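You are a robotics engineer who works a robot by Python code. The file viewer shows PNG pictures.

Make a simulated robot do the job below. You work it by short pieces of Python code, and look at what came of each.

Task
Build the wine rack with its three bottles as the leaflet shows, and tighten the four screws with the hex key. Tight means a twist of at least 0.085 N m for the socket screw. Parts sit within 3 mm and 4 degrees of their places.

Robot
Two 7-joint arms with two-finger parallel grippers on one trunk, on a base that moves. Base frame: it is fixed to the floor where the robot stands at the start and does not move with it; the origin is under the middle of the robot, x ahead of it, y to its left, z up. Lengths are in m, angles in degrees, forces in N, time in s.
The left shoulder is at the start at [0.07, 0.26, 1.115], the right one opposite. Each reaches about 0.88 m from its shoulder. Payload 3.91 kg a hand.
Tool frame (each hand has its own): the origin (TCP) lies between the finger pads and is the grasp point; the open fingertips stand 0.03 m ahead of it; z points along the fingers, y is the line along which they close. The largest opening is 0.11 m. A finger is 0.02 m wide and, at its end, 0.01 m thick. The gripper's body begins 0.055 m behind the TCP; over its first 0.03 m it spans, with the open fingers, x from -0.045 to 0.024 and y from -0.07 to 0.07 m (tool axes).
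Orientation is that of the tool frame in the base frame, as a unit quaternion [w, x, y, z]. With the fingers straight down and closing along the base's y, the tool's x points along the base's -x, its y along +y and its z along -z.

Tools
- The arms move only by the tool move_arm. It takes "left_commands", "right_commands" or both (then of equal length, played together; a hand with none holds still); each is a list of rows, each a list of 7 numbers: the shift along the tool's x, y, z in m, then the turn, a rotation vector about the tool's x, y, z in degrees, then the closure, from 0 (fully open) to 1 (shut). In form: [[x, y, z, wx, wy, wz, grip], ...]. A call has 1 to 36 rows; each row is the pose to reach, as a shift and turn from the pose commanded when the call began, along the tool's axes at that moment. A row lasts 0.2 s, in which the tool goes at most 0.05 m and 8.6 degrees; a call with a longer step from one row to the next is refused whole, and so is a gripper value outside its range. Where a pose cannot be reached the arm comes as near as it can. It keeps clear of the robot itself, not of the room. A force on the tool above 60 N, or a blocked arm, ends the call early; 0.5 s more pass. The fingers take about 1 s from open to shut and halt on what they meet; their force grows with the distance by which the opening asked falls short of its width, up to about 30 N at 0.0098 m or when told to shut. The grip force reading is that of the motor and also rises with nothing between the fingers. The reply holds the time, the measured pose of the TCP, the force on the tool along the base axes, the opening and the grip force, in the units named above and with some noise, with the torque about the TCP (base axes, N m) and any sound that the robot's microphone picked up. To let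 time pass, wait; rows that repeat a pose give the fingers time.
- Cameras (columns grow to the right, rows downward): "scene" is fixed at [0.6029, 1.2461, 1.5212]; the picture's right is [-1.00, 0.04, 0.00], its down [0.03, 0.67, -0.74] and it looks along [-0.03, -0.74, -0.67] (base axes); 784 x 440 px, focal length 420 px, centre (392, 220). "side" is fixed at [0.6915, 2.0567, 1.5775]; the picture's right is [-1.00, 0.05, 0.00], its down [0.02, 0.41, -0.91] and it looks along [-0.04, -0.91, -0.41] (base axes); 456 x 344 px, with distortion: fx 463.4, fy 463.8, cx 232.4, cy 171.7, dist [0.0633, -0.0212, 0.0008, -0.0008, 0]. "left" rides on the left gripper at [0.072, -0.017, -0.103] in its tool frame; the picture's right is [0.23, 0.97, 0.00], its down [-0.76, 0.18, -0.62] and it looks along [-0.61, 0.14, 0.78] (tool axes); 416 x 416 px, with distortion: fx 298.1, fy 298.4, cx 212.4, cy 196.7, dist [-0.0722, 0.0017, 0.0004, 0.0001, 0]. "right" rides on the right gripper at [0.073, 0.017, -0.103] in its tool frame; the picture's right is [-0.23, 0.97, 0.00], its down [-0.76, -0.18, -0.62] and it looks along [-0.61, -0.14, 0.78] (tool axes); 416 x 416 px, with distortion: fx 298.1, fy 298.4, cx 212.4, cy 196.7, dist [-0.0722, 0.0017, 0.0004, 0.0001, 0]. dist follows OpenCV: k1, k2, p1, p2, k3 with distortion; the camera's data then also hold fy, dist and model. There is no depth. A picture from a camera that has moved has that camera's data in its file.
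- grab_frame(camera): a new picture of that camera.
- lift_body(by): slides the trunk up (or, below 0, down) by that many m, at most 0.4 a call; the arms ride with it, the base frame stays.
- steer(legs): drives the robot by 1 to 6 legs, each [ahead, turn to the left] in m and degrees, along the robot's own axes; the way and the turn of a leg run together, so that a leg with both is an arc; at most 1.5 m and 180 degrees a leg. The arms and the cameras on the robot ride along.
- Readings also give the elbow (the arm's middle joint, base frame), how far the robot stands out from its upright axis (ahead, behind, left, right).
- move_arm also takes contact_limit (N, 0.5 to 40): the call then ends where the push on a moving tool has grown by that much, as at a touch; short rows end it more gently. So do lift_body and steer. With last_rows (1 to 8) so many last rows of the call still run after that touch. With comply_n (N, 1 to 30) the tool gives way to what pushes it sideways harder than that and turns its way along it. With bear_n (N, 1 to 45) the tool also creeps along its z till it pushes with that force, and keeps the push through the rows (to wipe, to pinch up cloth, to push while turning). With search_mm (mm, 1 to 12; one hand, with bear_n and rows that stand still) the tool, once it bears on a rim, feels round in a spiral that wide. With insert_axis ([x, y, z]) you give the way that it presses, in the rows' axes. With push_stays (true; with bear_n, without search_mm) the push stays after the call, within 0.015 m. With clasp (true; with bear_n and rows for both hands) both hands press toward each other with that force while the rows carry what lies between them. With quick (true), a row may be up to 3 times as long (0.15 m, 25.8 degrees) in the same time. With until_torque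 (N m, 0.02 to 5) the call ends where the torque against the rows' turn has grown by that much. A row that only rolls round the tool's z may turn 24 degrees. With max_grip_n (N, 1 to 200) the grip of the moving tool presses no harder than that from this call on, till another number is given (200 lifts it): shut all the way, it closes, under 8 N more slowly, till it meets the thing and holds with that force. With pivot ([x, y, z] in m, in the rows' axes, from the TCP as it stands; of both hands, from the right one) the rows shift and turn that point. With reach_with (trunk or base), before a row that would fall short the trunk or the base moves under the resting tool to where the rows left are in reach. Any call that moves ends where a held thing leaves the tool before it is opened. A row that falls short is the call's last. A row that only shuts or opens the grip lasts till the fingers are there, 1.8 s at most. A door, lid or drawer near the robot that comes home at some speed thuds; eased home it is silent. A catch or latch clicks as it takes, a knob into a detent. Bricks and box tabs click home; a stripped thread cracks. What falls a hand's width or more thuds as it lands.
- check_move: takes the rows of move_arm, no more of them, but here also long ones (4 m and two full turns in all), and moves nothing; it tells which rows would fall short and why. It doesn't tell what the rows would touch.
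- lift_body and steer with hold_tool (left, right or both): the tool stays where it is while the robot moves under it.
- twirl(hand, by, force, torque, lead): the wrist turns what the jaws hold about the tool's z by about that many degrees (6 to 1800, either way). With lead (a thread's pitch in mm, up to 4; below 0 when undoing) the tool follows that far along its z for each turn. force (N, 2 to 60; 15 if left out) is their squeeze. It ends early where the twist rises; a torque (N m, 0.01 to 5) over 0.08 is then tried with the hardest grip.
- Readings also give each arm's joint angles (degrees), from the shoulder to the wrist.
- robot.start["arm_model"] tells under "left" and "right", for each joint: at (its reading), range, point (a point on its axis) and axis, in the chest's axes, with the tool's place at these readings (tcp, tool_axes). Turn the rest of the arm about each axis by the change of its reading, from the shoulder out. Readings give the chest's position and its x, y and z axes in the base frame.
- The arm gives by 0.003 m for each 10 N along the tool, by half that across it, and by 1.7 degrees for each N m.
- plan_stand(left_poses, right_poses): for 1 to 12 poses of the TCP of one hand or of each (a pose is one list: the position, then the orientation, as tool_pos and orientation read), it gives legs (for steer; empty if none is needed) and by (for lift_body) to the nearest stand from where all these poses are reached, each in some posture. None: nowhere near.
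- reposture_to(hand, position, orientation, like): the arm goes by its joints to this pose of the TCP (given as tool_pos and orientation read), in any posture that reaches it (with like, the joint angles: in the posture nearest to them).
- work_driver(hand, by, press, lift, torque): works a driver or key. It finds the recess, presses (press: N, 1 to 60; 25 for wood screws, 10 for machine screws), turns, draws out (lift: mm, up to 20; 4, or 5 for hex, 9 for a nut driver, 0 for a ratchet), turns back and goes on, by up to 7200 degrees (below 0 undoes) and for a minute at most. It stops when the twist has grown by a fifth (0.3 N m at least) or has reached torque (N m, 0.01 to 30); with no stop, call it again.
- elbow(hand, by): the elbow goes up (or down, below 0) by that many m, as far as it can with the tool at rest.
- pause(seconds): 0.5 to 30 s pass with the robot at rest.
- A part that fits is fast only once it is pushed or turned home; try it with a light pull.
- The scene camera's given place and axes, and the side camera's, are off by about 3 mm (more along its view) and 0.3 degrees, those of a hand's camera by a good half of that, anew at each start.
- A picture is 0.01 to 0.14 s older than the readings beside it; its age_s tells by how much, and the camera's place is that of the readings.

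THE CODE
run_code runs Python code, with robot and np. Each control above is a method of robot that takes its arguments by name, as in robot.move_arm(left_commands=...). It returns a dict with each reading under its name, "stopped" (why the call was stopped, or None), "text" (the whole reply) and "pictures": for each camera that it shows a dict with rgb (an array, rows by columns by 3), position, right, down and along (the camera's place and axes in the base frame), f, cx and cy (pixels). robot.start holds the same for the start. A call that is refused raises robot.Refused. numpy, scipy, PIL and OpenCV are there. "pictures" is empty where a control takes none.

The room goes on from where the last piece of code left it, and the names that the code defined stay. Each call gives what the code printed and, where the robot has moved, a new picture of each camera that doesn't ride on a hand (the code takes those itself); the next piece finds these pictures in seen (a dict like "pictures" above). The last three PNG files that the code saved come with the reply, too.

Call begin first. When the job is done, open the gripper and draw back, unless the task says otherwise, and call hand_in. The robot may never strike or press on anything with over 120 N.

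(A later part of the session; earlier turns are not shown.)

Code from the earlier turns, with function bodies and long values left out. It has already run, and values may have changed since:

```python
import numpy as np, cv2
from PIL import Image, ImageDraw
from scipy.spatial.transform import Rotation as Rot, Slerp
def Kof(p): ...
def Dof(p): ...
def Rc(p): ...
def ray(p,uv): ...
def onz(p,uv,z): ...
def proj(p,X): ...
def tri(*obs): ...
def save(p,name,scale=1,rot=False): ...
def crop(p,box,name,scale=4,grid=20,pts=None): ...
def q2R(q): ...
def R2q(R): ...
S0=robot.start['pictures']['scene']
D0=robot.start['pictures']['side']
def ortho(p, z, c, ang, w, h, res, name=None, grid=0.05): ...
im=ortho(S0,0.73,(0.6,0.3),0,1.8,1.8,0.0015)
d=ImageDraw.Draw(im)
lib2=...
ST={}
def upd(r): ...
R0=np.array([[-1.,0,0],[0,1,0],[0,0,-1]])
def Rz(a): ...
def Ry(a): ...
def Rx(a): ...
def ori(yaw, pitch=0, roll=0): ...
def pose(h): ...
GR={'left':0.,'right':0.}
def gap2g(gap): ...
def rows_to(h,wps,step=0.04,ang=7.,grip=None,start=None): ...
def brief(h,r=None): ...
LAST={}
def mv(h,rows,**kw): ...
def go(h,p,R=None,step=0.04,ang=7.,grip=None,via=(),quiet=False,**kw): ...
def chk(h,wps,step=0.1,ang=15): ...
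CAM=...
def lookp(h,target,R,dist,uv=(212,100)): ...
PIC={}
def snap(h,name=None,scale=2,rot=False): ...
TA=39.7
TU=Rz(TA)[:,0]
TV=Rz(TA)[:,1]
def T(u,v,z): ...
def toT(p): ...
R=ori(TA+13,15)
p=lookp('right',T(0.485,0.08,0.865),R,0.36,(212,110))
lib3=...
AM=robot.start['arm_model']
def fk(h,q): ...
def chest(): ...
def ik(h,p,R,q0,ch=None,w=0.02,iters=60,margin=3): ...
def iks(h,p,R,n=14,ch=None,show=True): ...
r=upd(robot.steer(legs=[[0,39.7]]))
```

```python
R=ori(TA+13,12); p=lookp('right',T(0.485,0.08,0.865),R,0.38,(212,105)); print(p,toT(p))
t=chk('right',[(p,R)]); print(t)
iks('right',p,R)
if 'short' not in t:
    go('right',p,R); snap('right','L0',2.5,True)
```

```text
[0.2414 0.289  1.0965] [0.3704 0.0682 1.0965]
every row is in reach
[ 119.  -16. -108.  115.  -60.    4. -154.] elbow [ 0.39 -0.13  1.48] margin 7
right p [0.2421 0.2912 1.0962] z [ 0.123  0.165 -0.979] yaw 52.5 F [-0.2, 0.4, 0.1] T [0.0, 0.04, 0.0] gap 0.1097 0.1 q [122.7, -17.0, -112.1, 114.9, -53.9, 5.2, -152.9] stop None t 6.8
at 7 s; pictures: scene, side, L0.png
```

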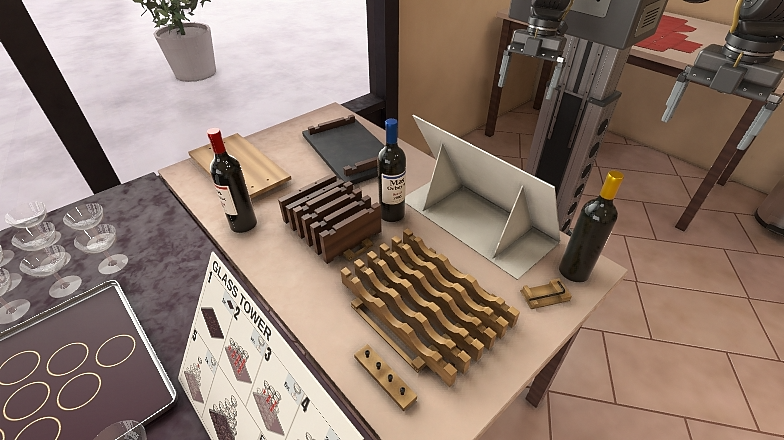

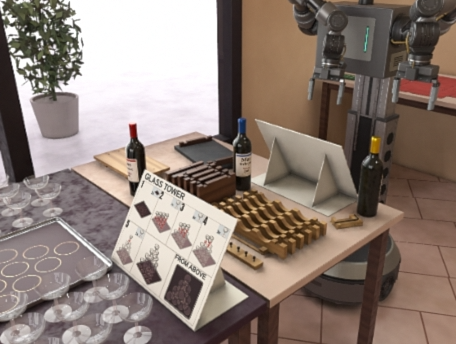

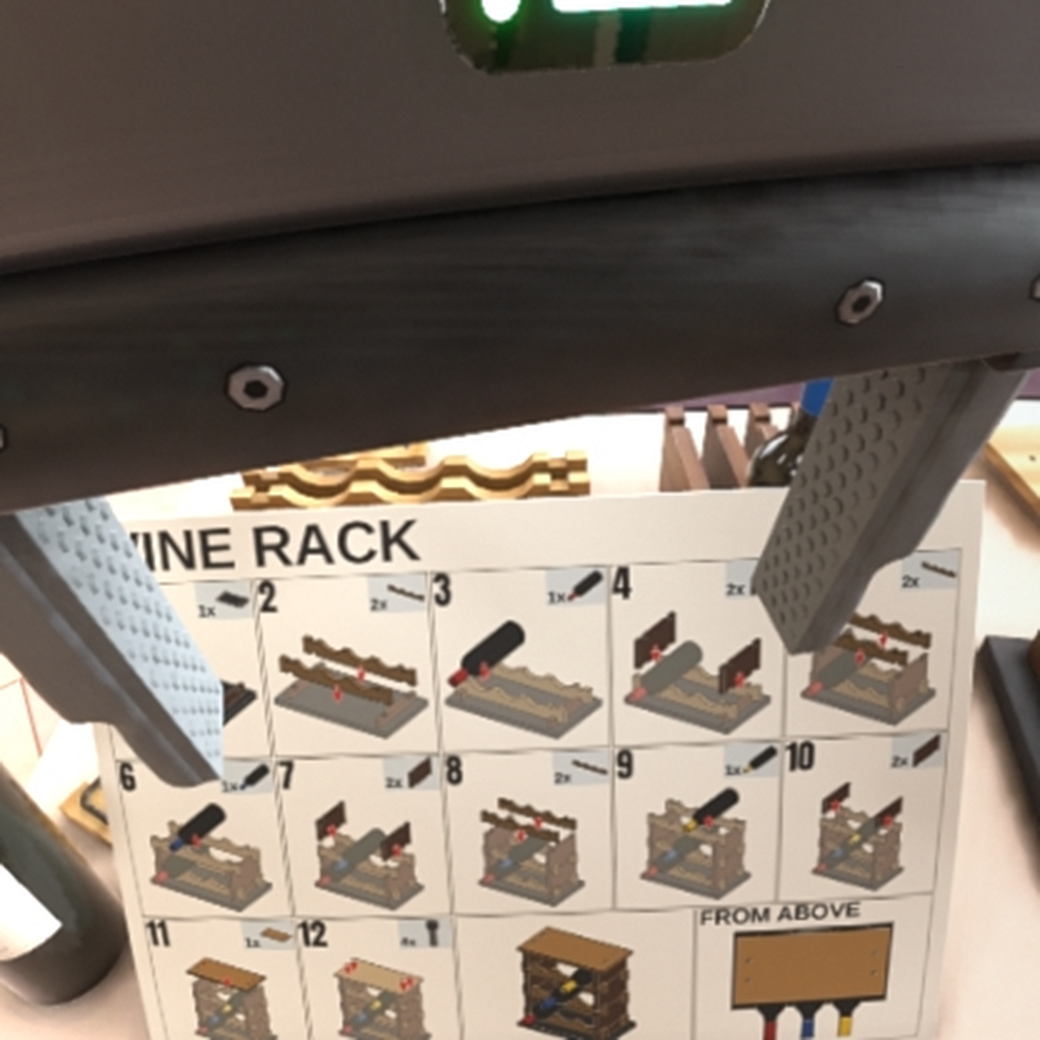

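```python
def un(x,y,s=2.5): return (415-((x+.5)/s-.5),415-((y+.5)/s-.5))
X,e=tri((PIC['L0'],un(984,481)),(S0,(412.5,114.5)),(D0,(254.5,118.5)));print(X,toT(X),e)
print(toT(np.array([0.2473,0.581,0.9978])))
print(toT(onz(S0,(559,242),0.735)), toT(onz(S0,(517,278.5),0.735)))
for v in (0.21,0.08,-0.05):
  for z,u in ((0.905,0.507),(0.80,0.447)):
    R=ori(TA+13,25); p=lookp('right',T(u,v,z),R,0.23,(212,105)); print(toT(p),chk('right',[(p,R)]))
```

```text
[0.5106 0.2404 0.9857] [ 0.5465 -0.1412  0.9857] [0.0014, 0.0036, 0.0047]
[0.5614 0.2891 0.9978]
[0.4088 0.2876 0.735 ] [0.5946 0.2874 0.735 ]
[0.4523 0.1993 1.0013] right hand would fall short: row 2 (row 2: joint 2, 5, 7 at its end (1 is at the shoulder); short by 0.058 m and 4.0 degrees; no clear posture reaches the last pose from here; it does with the tool turned by [-3.0, 14.0, 4.0] degrees about the base axes; with reach_with the robot looks for a place from which the rows are in reach)
[0.3923 0.1993 0.8963] right hand would fall short: row 2, 3 (row 2: joint 2, 5 at its end (1 is at the shoulder); short by 0.031 m and 2.0 degrees; no clear posture reaches the last pose from here; it does with the tool turned by [-3.0, 14.0, 4.0] degrees about the base axes; with reach_with the robot looks for a place from which the rows are in reach)
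[0.4523 0.0693 1.0013] every row is in reach
[0.3923 0.0693 0.8963] every row is in reach
[ 0.4523 -0.0607  1.0013] every row is in reach
[ 0.3923 -0.0607  0.8963] every row is in reach
at 7 s; pictures: scene, side
```

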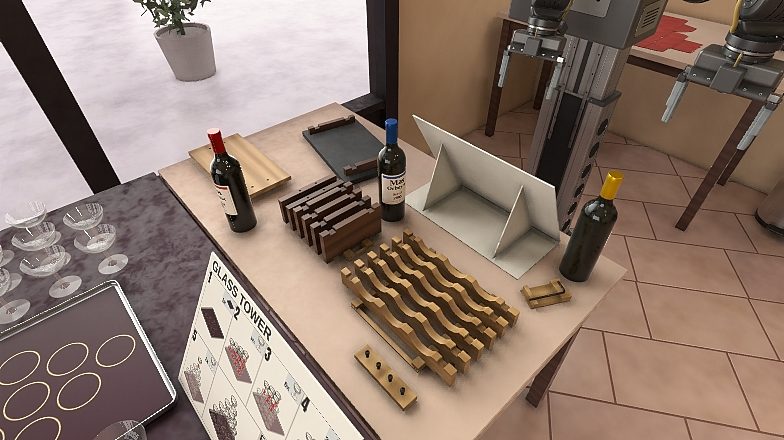

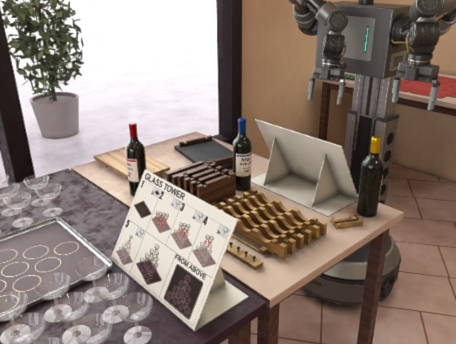

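```python
def warp(p,O,ex,ey,w,h,res):
    W,H=int(w/res),int(h/res)
    xs=(np.arange(W)+.5)*res-w/2; ys=h/2-(np.arange(H)+.5)*res
    G=np.array(O)+xs[None,:,None]*ex+ys[:,None,None]*ey
    Xc=(G.reshape(-1,3)-np.array(p['position']))@Rc(p)
    x=Xc[:,0]/Xc[:,2];y=Xc[:,1]/Xc[:,2];k=Dof(p);r2=x*x+y*y
    s=1+k[0]*r2+k[1]*r2*r2
    xd=x*s+2*k[2]*x*y+k[3]*(r2+2*x*x); yd=y*s+k[2]*(r2+2*y*y)+2*k[3]*x*y
    K=Kof(p);U=(K[0,0]*xd+K[0,2]);V=(K[1,1]*yd+K[1,2]);bad=(Xc[:,2]<0.01)|(r2>2.0);U[bad]=-10
    return Image.fromarray(cv2.remap(p['rgb'],U.reshape(H,W).astype('f'),V.reshape(H,W).astype('f'),cv2.INTER_CUBIC))
LE=T(0.5,0,0.866)
ims=[]
for i,(v,z,u,pit) in enumerate([(0.19,0.895,0.5,12),(0.07,0.895,0.5,22),(-0.05,0.895,0.5,25)]):
    R=ori(TA+13,pit); p=lookp('right',T(u,v,z),R,0.235,(212,100)); t=chk('right',[(p,R)])
    print(toT(p),t[:60])
    go('right',p,R); PIC['L%d'%(i+1)]=P_=snap('right')
    warp(P_,T(u,v,z),-TV,LE,0.28,0.2,0.00022).save('w%d.png'%i)
```

```text
[0.4681 0.1842 1.0074] right hand would fall short: row 2 (row 2: joint 2, 7 at its
right p [0.2382 0.386  1.0414] z [ 0.129  0.166 -0.978] yaw 52.5 F [-0.2, -0.1, 0.6] T [0.01, -0.02, 0.0] gap 0.1097 0.1 q [104.8, -23.7, -109.8, 86.9, -66.5, 2.8, -172.3] stop None t 8.1
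[0.4496 0.06   1.0001] every row is in reach
right p [0.3084 0.3317 0.9999] z [ 0.224  0.304 -0.926] yaw 52.7 F [0.1, 1.1, 0.5] T [-0.03, 0.0, 0.03] gap 0.1097 0.2 q [101.7, -13.7, -117.2, 105.1, -63.2, -18.0, -166.0] stop None t 9.4
[ 0.4443 -0.0613  0.9973] every row is in reach
right p [0.3824 0.2379 1.0007] z [ 0.253  0.333 -0.908] yaw 52.9 F [0.3, 0.0, 0.4] T [-0.02, 0.04, -0.01] gap 0.1097 0.0 q [102.7, 1.7, -122.3, 123.8, -62.5, -30.0, -165.3] stop None t 10.6
at 11 s; pictures: scene, side, w0.png, w1.png, w2.png
```

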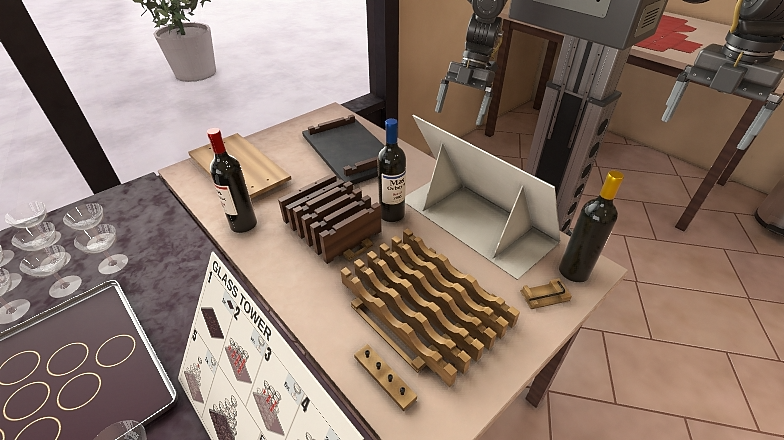

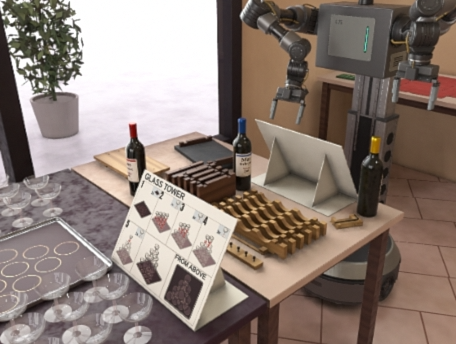

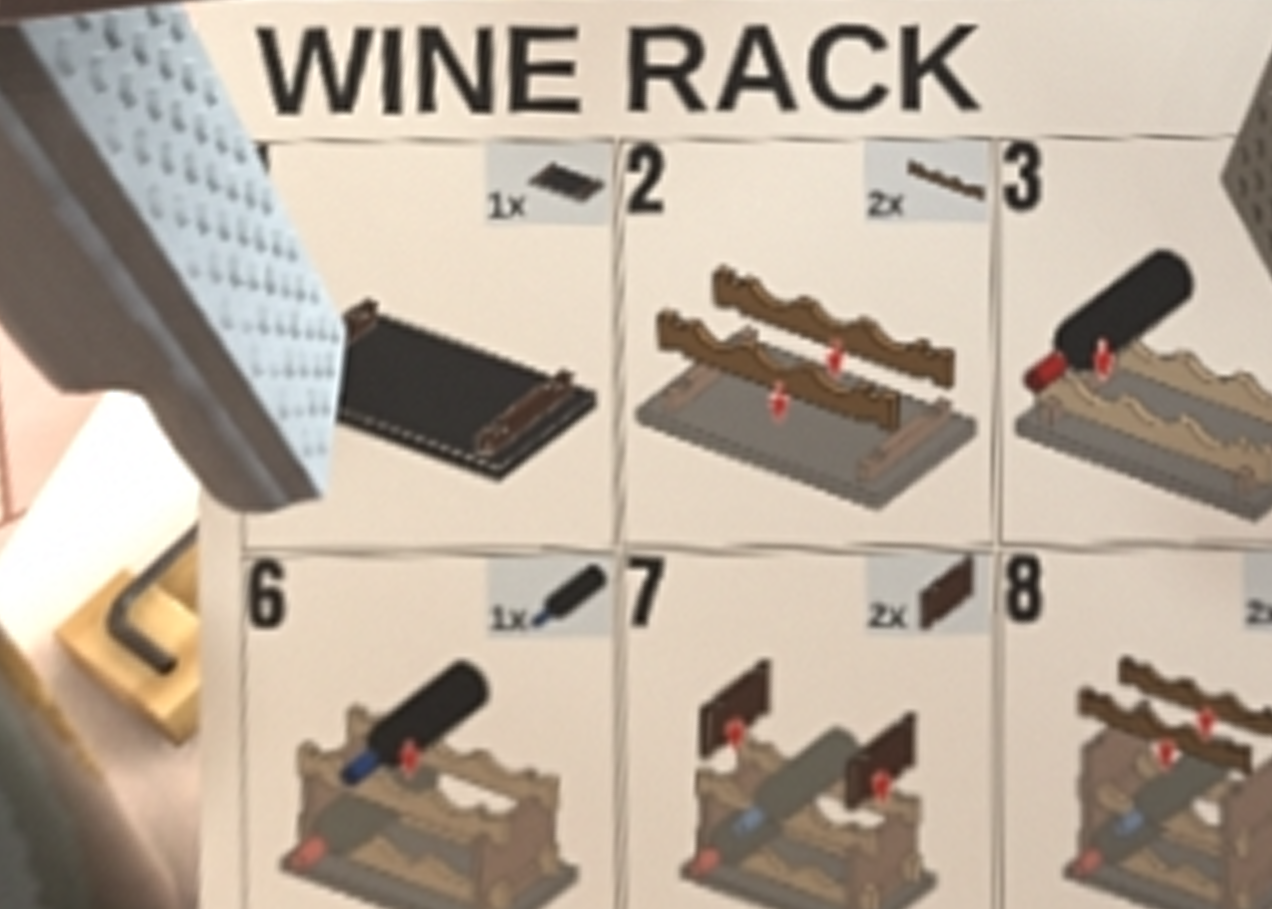

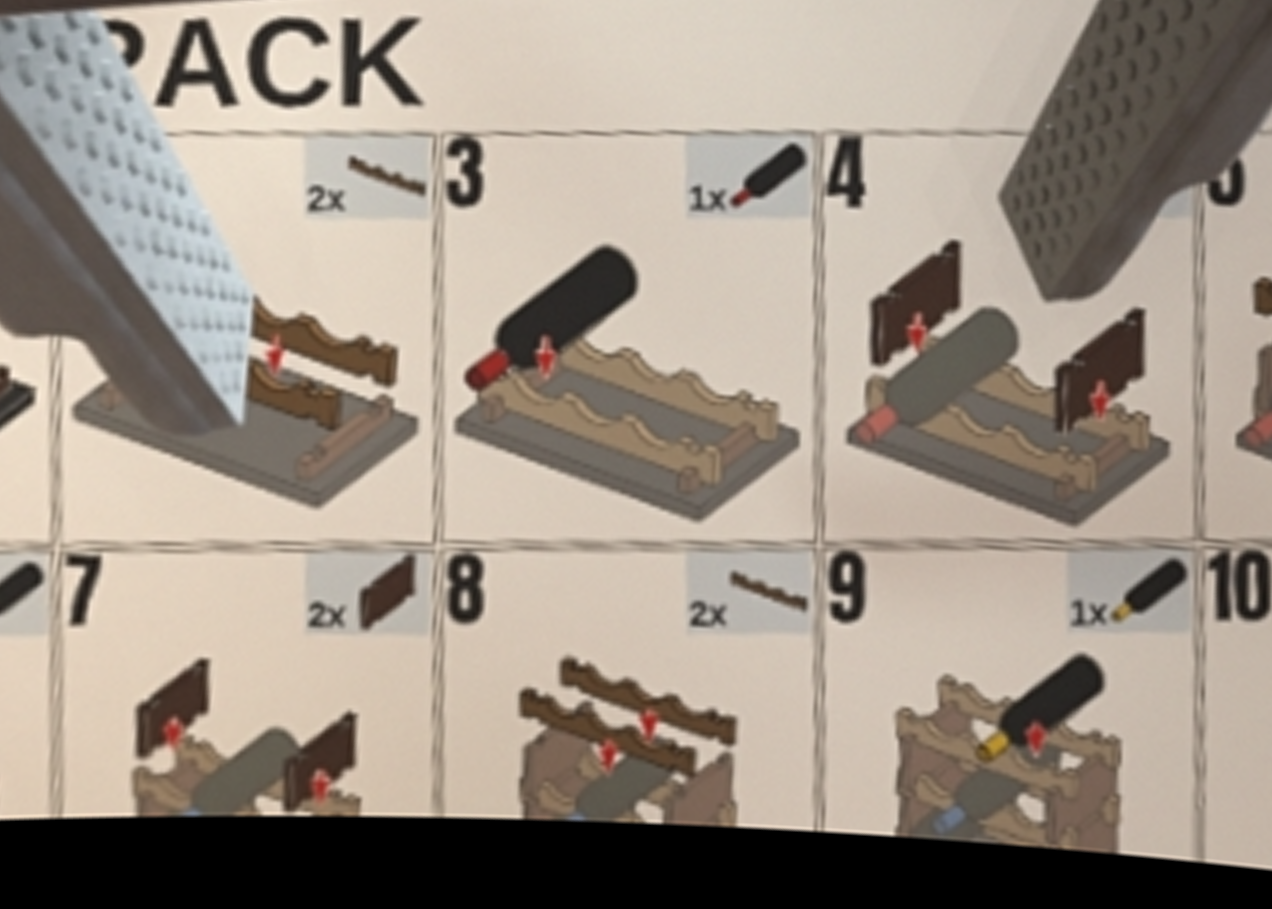

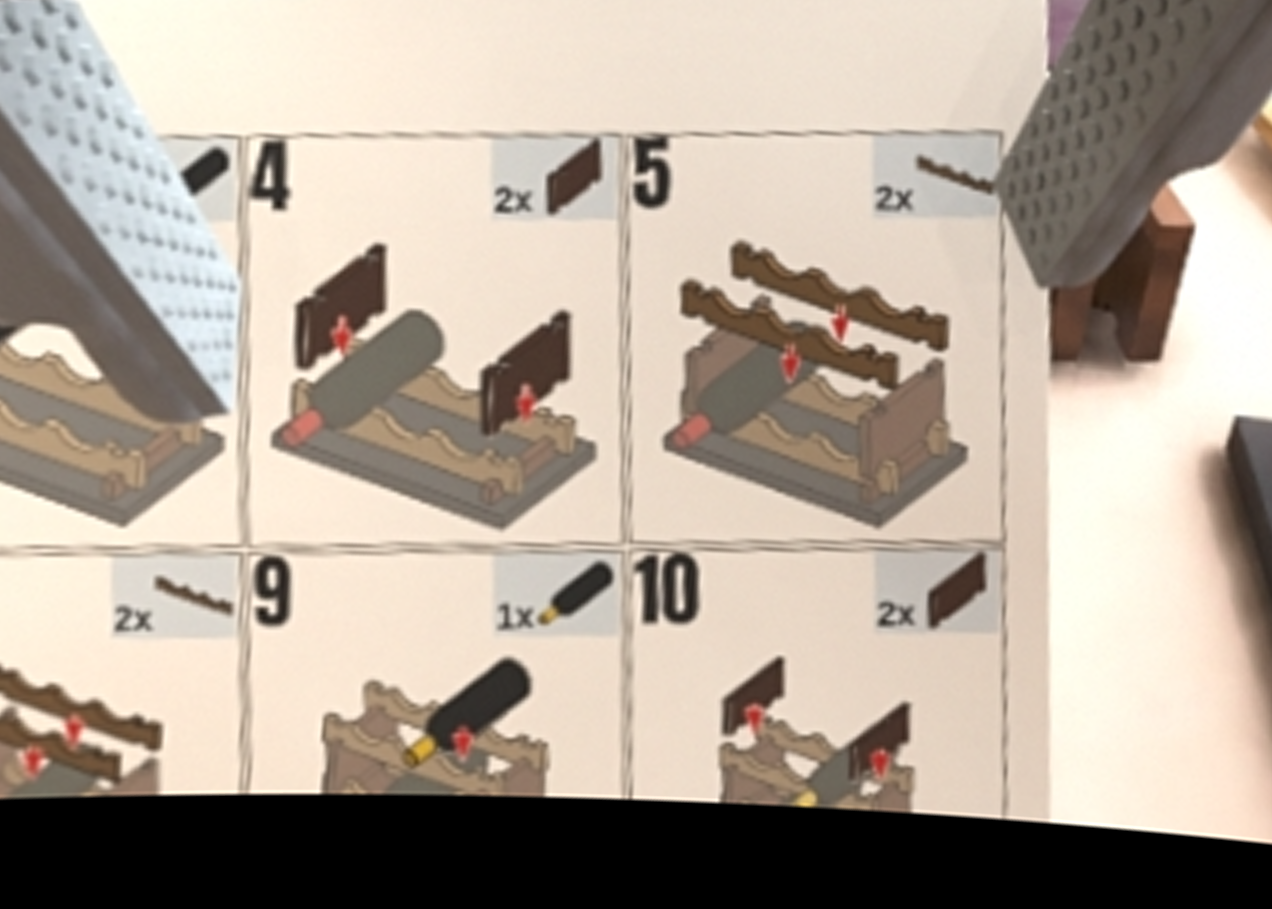

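```python
def ok(t): return t.startswith('every row')
def gos(h,p,R=None,**kw):
    Rr=pose(h)[1] if R is None else R
    via=[(a,b) for a,b in kw.get('via',())]
    t=chk(h,via+[(p,Rr)],0.05 if np.linalg.norm(np.array(p)-pose(h)[0])<0.8 else 0.1,10)
    if not ok(t): print('NOT MOVED',t); raise RuntimeError('short')
    return go(h,p,R,**kw)
for i,(v,z,u,pit) in enumerate([(-0.055,0.79,0.44,27),(0.06,0.79,0.44,25),(0.15,0.80,0.445,18)]):
    R=ori(TA+10,pit); p=lookp('right',T(u,v,z),R,0.23,(212,100))
    print(toT(p))
    gos('right',p,R); PIC['L%d'%(i+4)]=P_=snap('right')
    warp(P_,T(u,v,z)+0.02*LE,-TV,LE,0.28,0.2,0.00022).save('w%d.png'%i)
```

```text
[ 0.3839 -0.0637  0.8868]
right p [0.3376 0.1966 0.8851] z [ 0.299  0.353 -0.887] yaw 49.7 F [0.8, 0.2, 0.8] T [0.02, 0.02, 0.01] gap 0.1097 0.0 q [85.4, -8.2, -133.8, 120.3, -67.9, -49.1, -149.4] stop None t 11.8
[0.3873 0.0519 0.8888]
right p [0.2665 0.2863 0.8892] z [ 0.273  0.313 -0.91 ] yaw 49.6 F [-0.7, -0.6, 0.2] T [0.01, -0.03, 0.01] gap 0.1097 0.0 q [83.8, -18.9, -123.6, 103.6, -70.8, -35.6, -155.3] stop None t 12.9
[0.4046 0.1441 0.9045]
NOT MOVED right hand would fall short: row 2 (row 2: joint 2, 7 at its end (1 is at the shoulder); short by 0.01 m and 1.0 degrees; the last pose is in reach with the trunk moved by -0.05 m; with reach_with the robot looks for a place from which the rows are in reach)
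Traceback (most recent call last):
  File "code10", line 12, in <module>
    gos('right',p,R); PIC['L%d'%(i+4)]=P_=snap('right')
    ~~~^^^^^^^^^^^^^
  File "code10", line 7, in gos
    if not ok(t): print('NOT MOVED',t); raise RuntimeError('short')
                                        ^^^^^^^^^^^^^^^^^^^^^^^^^^^
RuntimeError: short
at 13 s; pictures: scene, side, w0.png, w1.png
```

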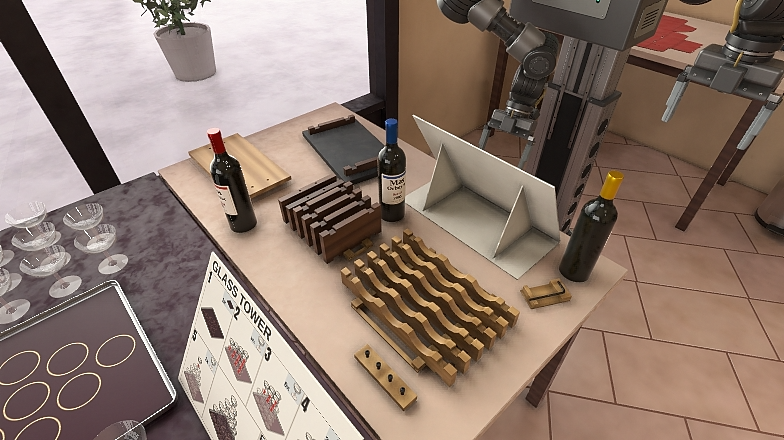

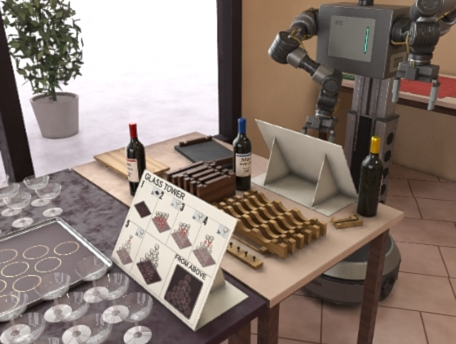

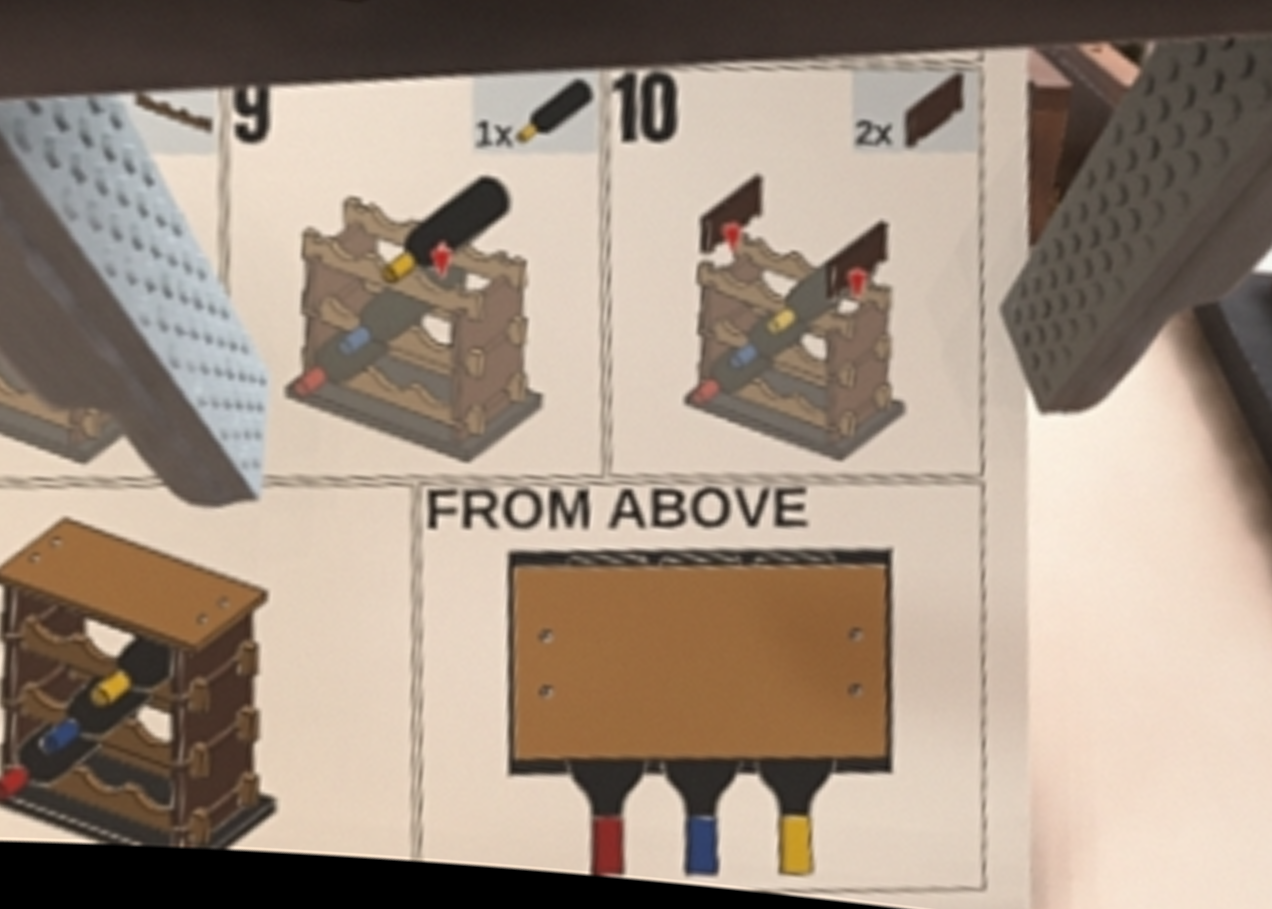

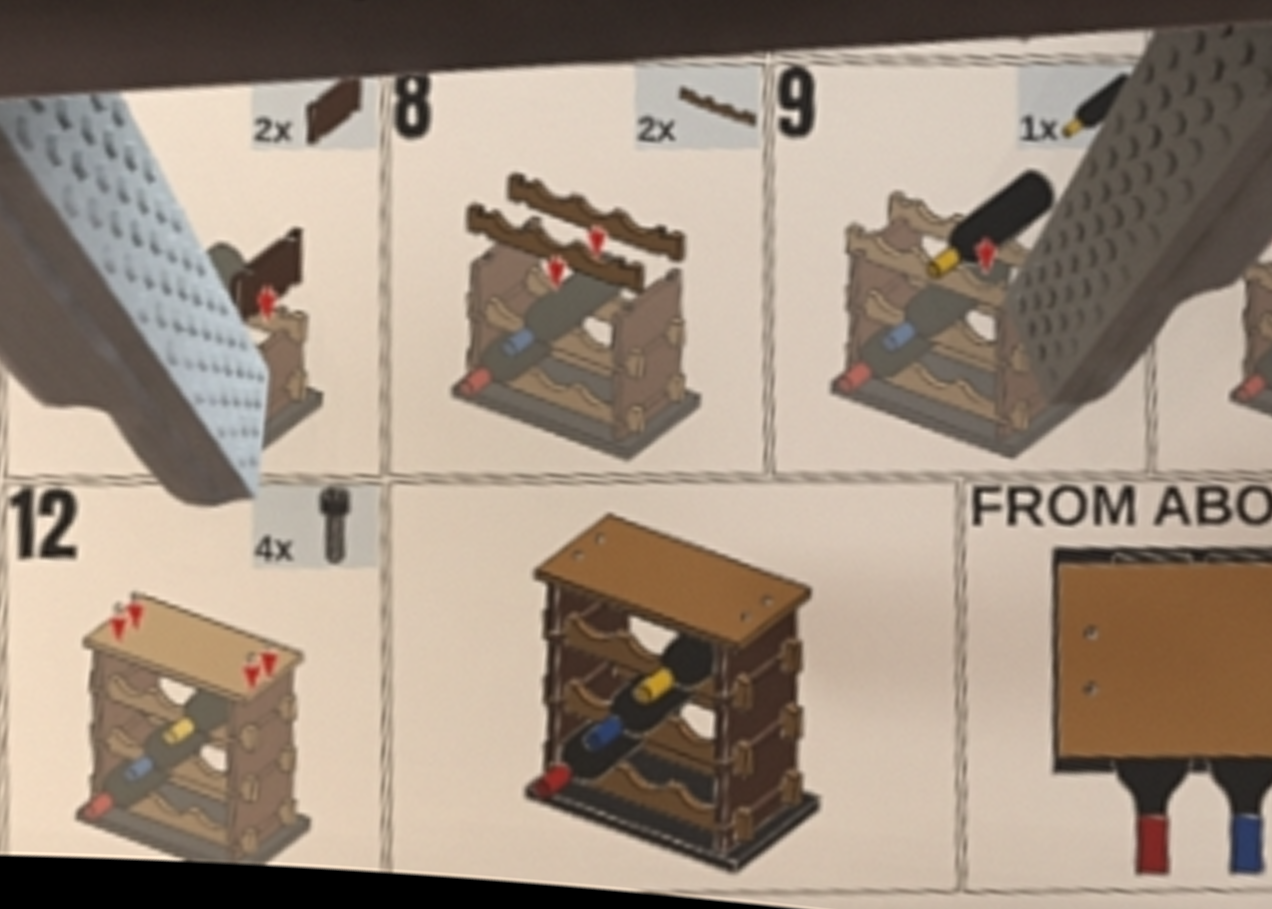

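```python
for i,(v,z,u,pit,yw,dist) in enumerate([(0.19,0.78,0.435,22,30,0.24),(-0.07,0.768,0.425,33,12,0.185),(-0.075,0.768,0.425,35,-5,0.2)]):
    R=ori(TA+yw,pit); p=lookp('right',T(u,v,z),R,dist,(212,100))
    if i==0: R=ori(TA+0,15,0)@Rx(0); p=lookp('right',T(u,v,z),R,dist,(290,90))
    tips=[toT(p+R@np.array([a*0.01,b*0.065,0.03])) for a in(-1,1) for b in(-1,1)]
    print(toT(p),'clear',min((t[0]-0.405)*-0.866+(t[2]-0.73)*0.5 for t in tips))
    try: gos('right',p,R)
    except RuntimeError: continue
    PIC['L%d'%(i+7)]=P_=snap('right')
    warp(P_,T(u,v,z),-TV,LE,0.16,0.13,0.00014).save('w%d.png'%i)
```

```text
[0.3908 0.1341 0.8894] clear 0.06371951129342192
right p [0.2136 0.3546 0.89  ] z [ 0.197  0.166 -0.966] yaw 39.8 F [0.1, 0.7, -0.5] T [0.0, 0.0, 0.01] gap 0.1097 0.1 q [70.1, -23.5, -103.8, 75.9, -82.8, -31.1, -169.4] stop None t 14.1
[ 0.3956 -0.0787  0.8316] clear 0.016416026128826918
right p [0.3539 0.192  0.8329] z [ 0.338  0.424 -0.84 ] yaw 51.7 F [0.4, -0.4, -0.9] T [-0.03, 0.0, -0.03] gap 0.1097 0.1 q [74.4, 0.0, -133.9, 112.4, -60.4, -62.8, -169.0] stop None t 16.0
[ 0.38   -0.0723  0.839 ] clear 0.03988983904945632
right p [0.3372 0.1852 0.8371] z [ 0.468  0.332 -0.819] yaw 34.5 F [-0.2, 0.0, -0.3] T [-0.01, -0.05, -0.03] gap 0.1097 0.1 q [74.7, -17.3, -141.5, 110.1, -83.6, -52.5, -118.4] stop None t 17.0
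at 17 s; pictures: scene, side, w0.png, w1.png, w2.png
```

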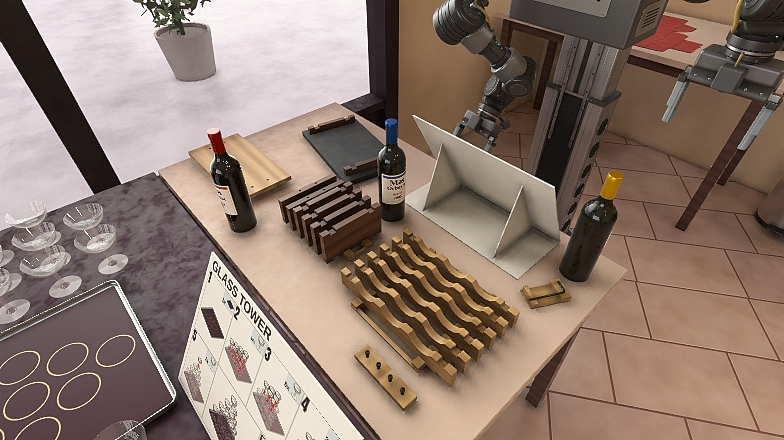

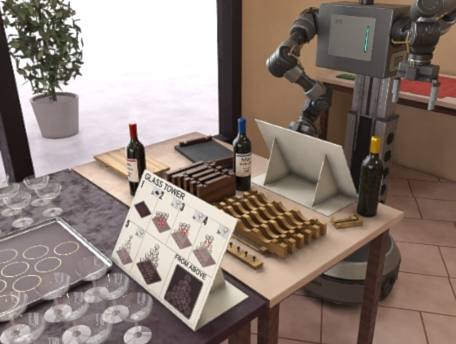

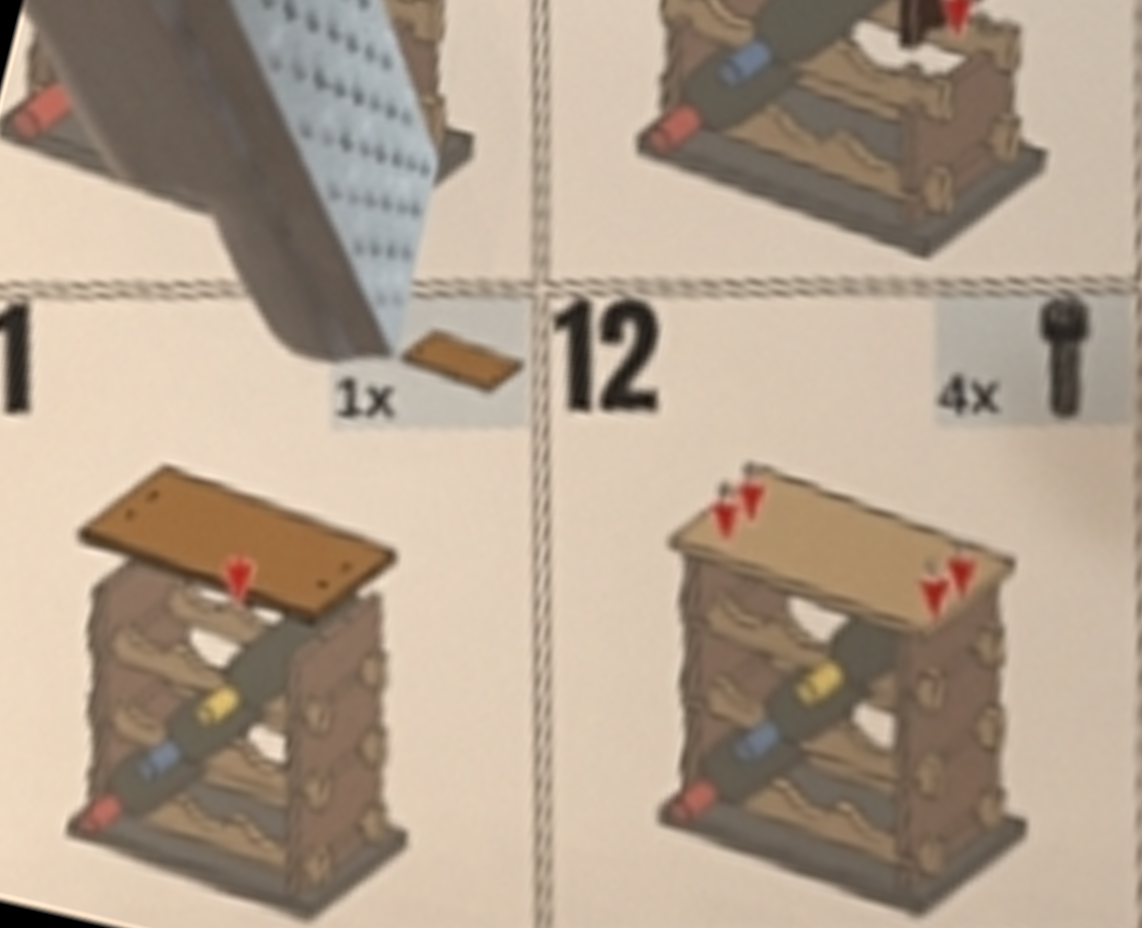

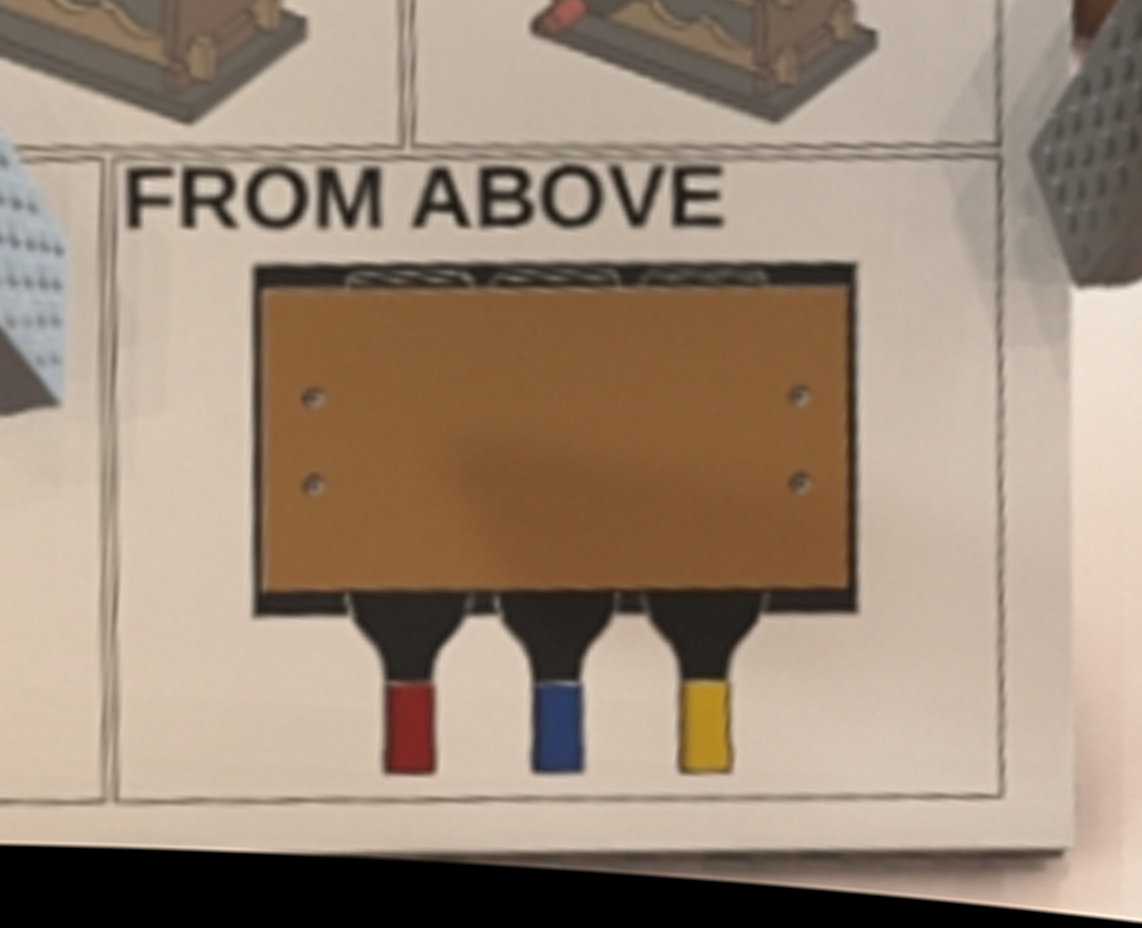

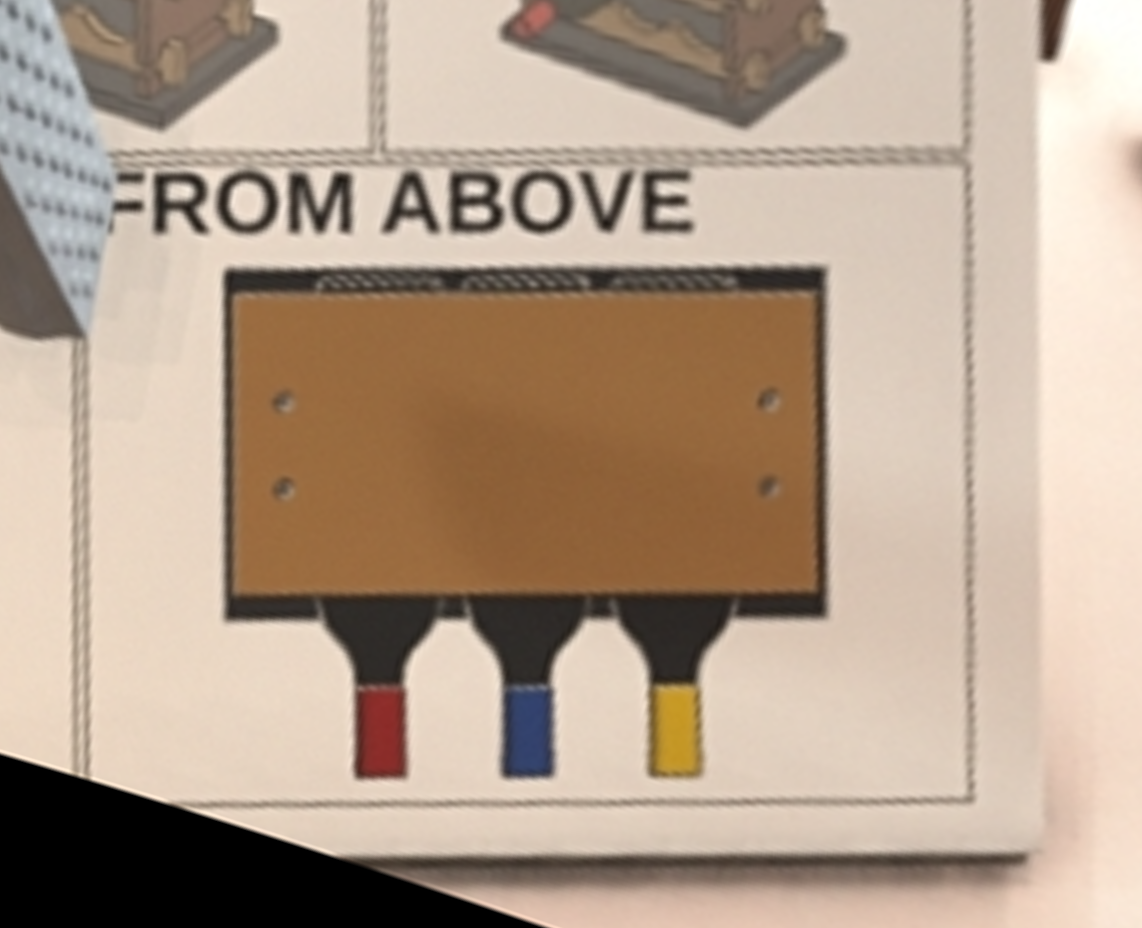

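```python
gos('right',T(0.38,-0.07,1.0),ori(TA+5,15))
gos('right',T(0.40,-0.25,1.12),ori(TA,0))
for i in range(4):
    p=snap('right'); print(p['position'],p['along'],p['right'])
for i in range(4):
    r=upd(robot.pause(seconds=0.5)); print(r['right_tool_pos'],r['right_orientation'],r['right_contact_force'],r['right_ft_torque'],r['right_joint angles'],r['chest position'],r['robot x, y, heading'])
R=ori(TA-5,-10); p=lookp('right',T(0.53,-0.52,0.75),R,0.48,(212,110)); print(toT(p))
gos('right',p,R); snap('right','B0',2.5,True)
```

```text
right p [0.3399 0.1898 1.0003] z [ 0.19   0.182 -0.965] yaw 45.0 F [-0.2, 0.2, 0.1] T [-0.03, -0.04, 0.0] gap 0.1097 0.0 q [102.9, -1.6, -119.4, 130.2, -67.2, -21.0, -147.8] stop None t 18.5
NOT MOVED right hand would fall short: row 5 (row 5: joint 7 at its end (1 is at the shoulder); short by 0.016 m and 1.0 degrees; the last pose is in reach with the trunk moved by -0.2 m; with reach_with the robot looks for a place from which the rows are in reach)
Traceback (most recent call last):
  File "code12", line 3, in <module>
    gos('right',T(0.40,-0.25,1.12),ori(TA,0))
    ~~~^^^^^^^^^^^^^^^^^^^^^^^^^^^^^^^^^^^^^^
  File "code10", line 7, in gos
    if not ok(t): print('NOT MOVED',t); raise RuntimeError('short')
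                                        ^^^^^^^^^^^^^^^^^^^^^^^^^^^
RuntimeError: short
at 19 s; pictures: scene, side
```

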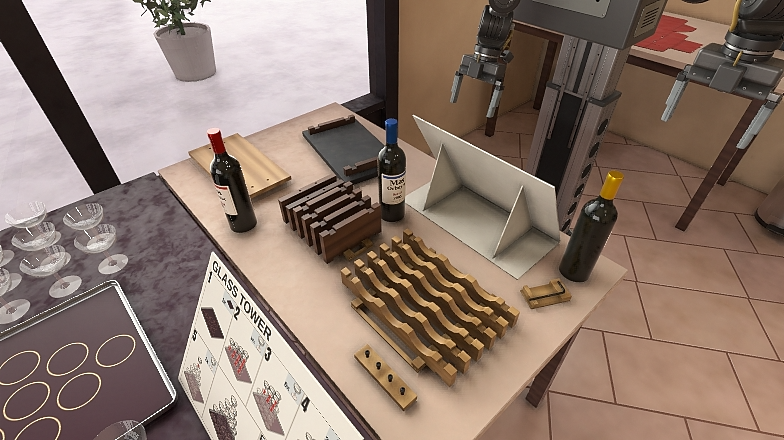

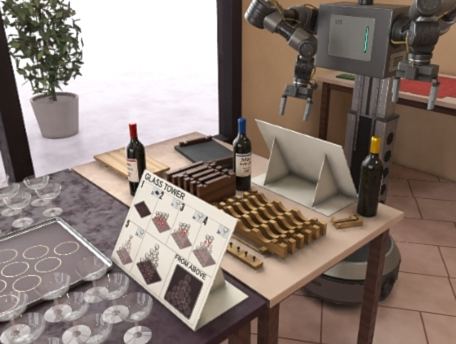

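```python
for p,R in [(T(0.40,-0.25,1.10),ori(TA,0)),(T(0.52,-0.45,1.1),ori(TA,0)),(T(0.52,-0.45,0.8),ori(TA,0)),(T(0.52,-0.45,0.8),ori(TA+90,0)),(T(0.52,-0.45,0.8),ori(TA-90,0))]:
    print(toT(p)); iks('right',p,R,n=20)
print(toT(chest()[0]))
```

```text
[ 0.4  -0.25  1.1 ]
[ 0.52 -0.45  1.1 ]
[-52. 137.  31.  96. -56.  23. 136.] elbow [ 0.31 -0.51  1.47] margin 10
[ 115.   51. -122.   93.  -77.   15.  128.] elbow [ 0.3  -0.54  1.41] margin 7
[ 0.52 -0.45  0.8 ]
[ 27.  10.   6.  65.  58. -97. -69.] elbow [ 0.26 -0.33  1.  ] margin 18
[ 26.  10.  32.  67. -53. -97.  19.] elbow [ 0.25 -0.35  0.99] margin 18
[ 50.  42. -62.  59. -73. -23.  96.] elbow [ 0.3  -0.5   1.13] margin 11
[ 24.  10.  10.  71.  36. -98. -50.] elbow [ 0.24 -0.33  0.99] margin 17
[ 22.   9.  20.  74.   1. -98. -23.] elbow [ 0.23 -0.33  0.98] margin 17
[ 60.  44. -86.  63. -65. -11. 105.] elbow [ 0.32 -0.51  1.17] margin 19
[  59.   -5.   82.   58.   76.  -28. -137.] elbow [ 0.39 -0.26  1.12] margin 8
[ 0.52 -0.45  0.8 ]
[ 27.  11.  32.  65. -58. -97. -66.] elbow [ 0.26 -0.35  1.  ] margin 18
[ 53.  43. -68.  60. -72. -20.   8.] elbow [ 0.3  -0.5   1.14] margin 12
[  22.    9.   21.   74.   -4.  -98. -109.] elbow [ 0.23 -0.33  0.98] margin 17
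[ 24.   9.  29.  71. -35. -98. -86.] elbow [ 0.24 -0.34  0.98] margin 17
[ 65.  44. -98.  65. -60.  -6.  20.] elbow [ 0.33 -0.51  1.19] margin 24
[ 74.  -3. 117.  65.  58.  -4. 114.] elbow [ 0.43 -0.28  1.19] margin 20
[  23.    9.   15.   73.   17.  -98. -126.] elbow [ 0.24 -0.33  0.98] margin 17
[ 0.52 -0.45  0.8 ]
[  73.   43. -116.   68.  -51.    2. -152.] elbow [ 0.34 -0.5   1.21] margin 20
[ 22.   9.  21.  74.  -4. -98.  70.] elbow [ 0.23 -0.33  0.98] margin 17
[ 25.  10.  31.  69. -47. -98. 104.] elbow [ 0.25 -0.34  0.99] margin 17
[ 24.  10.  11.  71.  34. -98.  42.] elbow [ 0.24 -0.33  0.98] margin 17
[ 28.  10.   6.  63.  63. -97.  16.] elbow [ 0.27 -0.33  1.  ] margin 18
[ 31.  17.  27.  55. -81. -91. 139.] elbow [ 0.27 -0.39  1.02] margin 3
[ 69.  -4. 106.  63.  65. -11. -60.] elbow [ 0.42 -0.27  1.17] margin 19
[-0.001   0.      1.3128]
at 19 s; pictures: none, as the robot has not moved
```

```python
gos('right',T(0.40,-0.12,1.08),ori(TA-60,0))
gos('right',T(0.45,-0.3,1.12),ori(TA-175,0))
for i in range(4):
    p=snap('right'); print(p['position'],p['along'],p['right'])
for i in range(4):
    r=upd(robot.pause(seconds=0.5)); print(r['right_tool_pos'],r['right_orientation'],r['right_contact_force'],r['right_ft_torque'],r['right_joint angles'],r['chest position'],r['robot x, y, heading'])
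R=ori(TA+175,-15); p=lookp('right',T(0.53,-0.52,0.75),R,0.46,(212,110)); print(toT(p))
gos('right',p,R); snap('right','B0',2.5)
```

```text
right p [0.3829 0.164  1.0781] z [-0.003 -0.004 -1.   ] yaw -20.6 F [1.3, -0.1, -0.5] T [-0.01, 0.02, 0.0] gap 0.1097 0.1 q [111.7, 14.8, -112.3, 127.0, -64.5, 7.4, -100.5] stop None t 21.0
right p [0.5379 0.0579 1.1197] z [ 0.001  0.003 -1.   ] yaw -135.3 F [-0.2, 0.0, -0.4] T [0.03, 0.01, -0.06] gap 0.1097 0.0 q [118.8, 42.3, -118.0, 121.8, -72.2, 13.5, -19.2] stop None t 24.8
[0.6021 0.0957 1.2228] [-0.5303 -0.3226 -0.784 ] [ 0.5221 -0.8528 -0.0023]
[0.6021 0.0957 1.2228] [-0.5303 -0.3226 -0.784 ] [ 0.5221 -0.8528 -0.0023]
[0.6021 0.0957 1.2228] [-0.5303 -0.3226 -0.784 ] [ 0.5221 -0.8528 -0.0023]
[0.6021 0.0957 1.2228] [-0.5303 -0.3226 -0.784 ] [ 0.5221 -0.8528 -0.0023]
[0.5388, 0.0566, 1.1196] [-0.002, 0.924, 0.382, 0.001] [-0.3, 0.1, 0.1] [-0.01, -0.04, -0.01] [118.8, 42.4, -118.1, 121.8, -72.1, 13.4, -19.4] [0.0024, -0.0007, 1.3149] [0.0052, -0.0002, 38.7]
[0.5385, 0.0568, 1.1197] [-0.002, 0.924, 0.382, 0.001] [-0.2, -0.5, -0.6] [-0.01, 0.03, 0.01] [118.8, 42.4, -118.1, 121.8, -72.1, 13.4, -19.4] [0.0021, -0.0005, 1.3149] [0.0052, -0.0002, 38.7]
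[0.5384, 0.0569, 1.1197] [-0.002, 0.924, 0.382, 0.001] [0.1, -0.8, 0.3] [0.03, -0.02, 0.02] [118.8, 42.4, -118.1, 121.8, -72.1, 13.4, -19.4] [0.002, -0.0004, 1.3149] [0.0052, -0.0002, 38.7]
[0.5384, 0.057, 1.1198] [-0.002, 0.924, 0.382, 0.001] [0.6, -0.3, 0.8] [0.0, 0.01, 0.0] [118.8, 42.4, -118.1, 121.8, -72.1, 13.4, -19.4] [0.002, -0.0004, 1.3149] [0.0052, -0.0002, 38.7]
[ 0.5402 -0.5433  1.0865]
right p [ 0.7626 -0.0767  1.0875] z [ 0.213  0.143 -0.967] yaw -145.3 F [-0.5, -0.4, -0.1] T [0.03, -0.01, 0.02] gap 0.1097 0.1 q [115.7, 63.4, -124.1, 89.9, -66.2, 3.7, -59.8] stop None t 28.9
at 29 s; pictures: scene, side, B0.png
```

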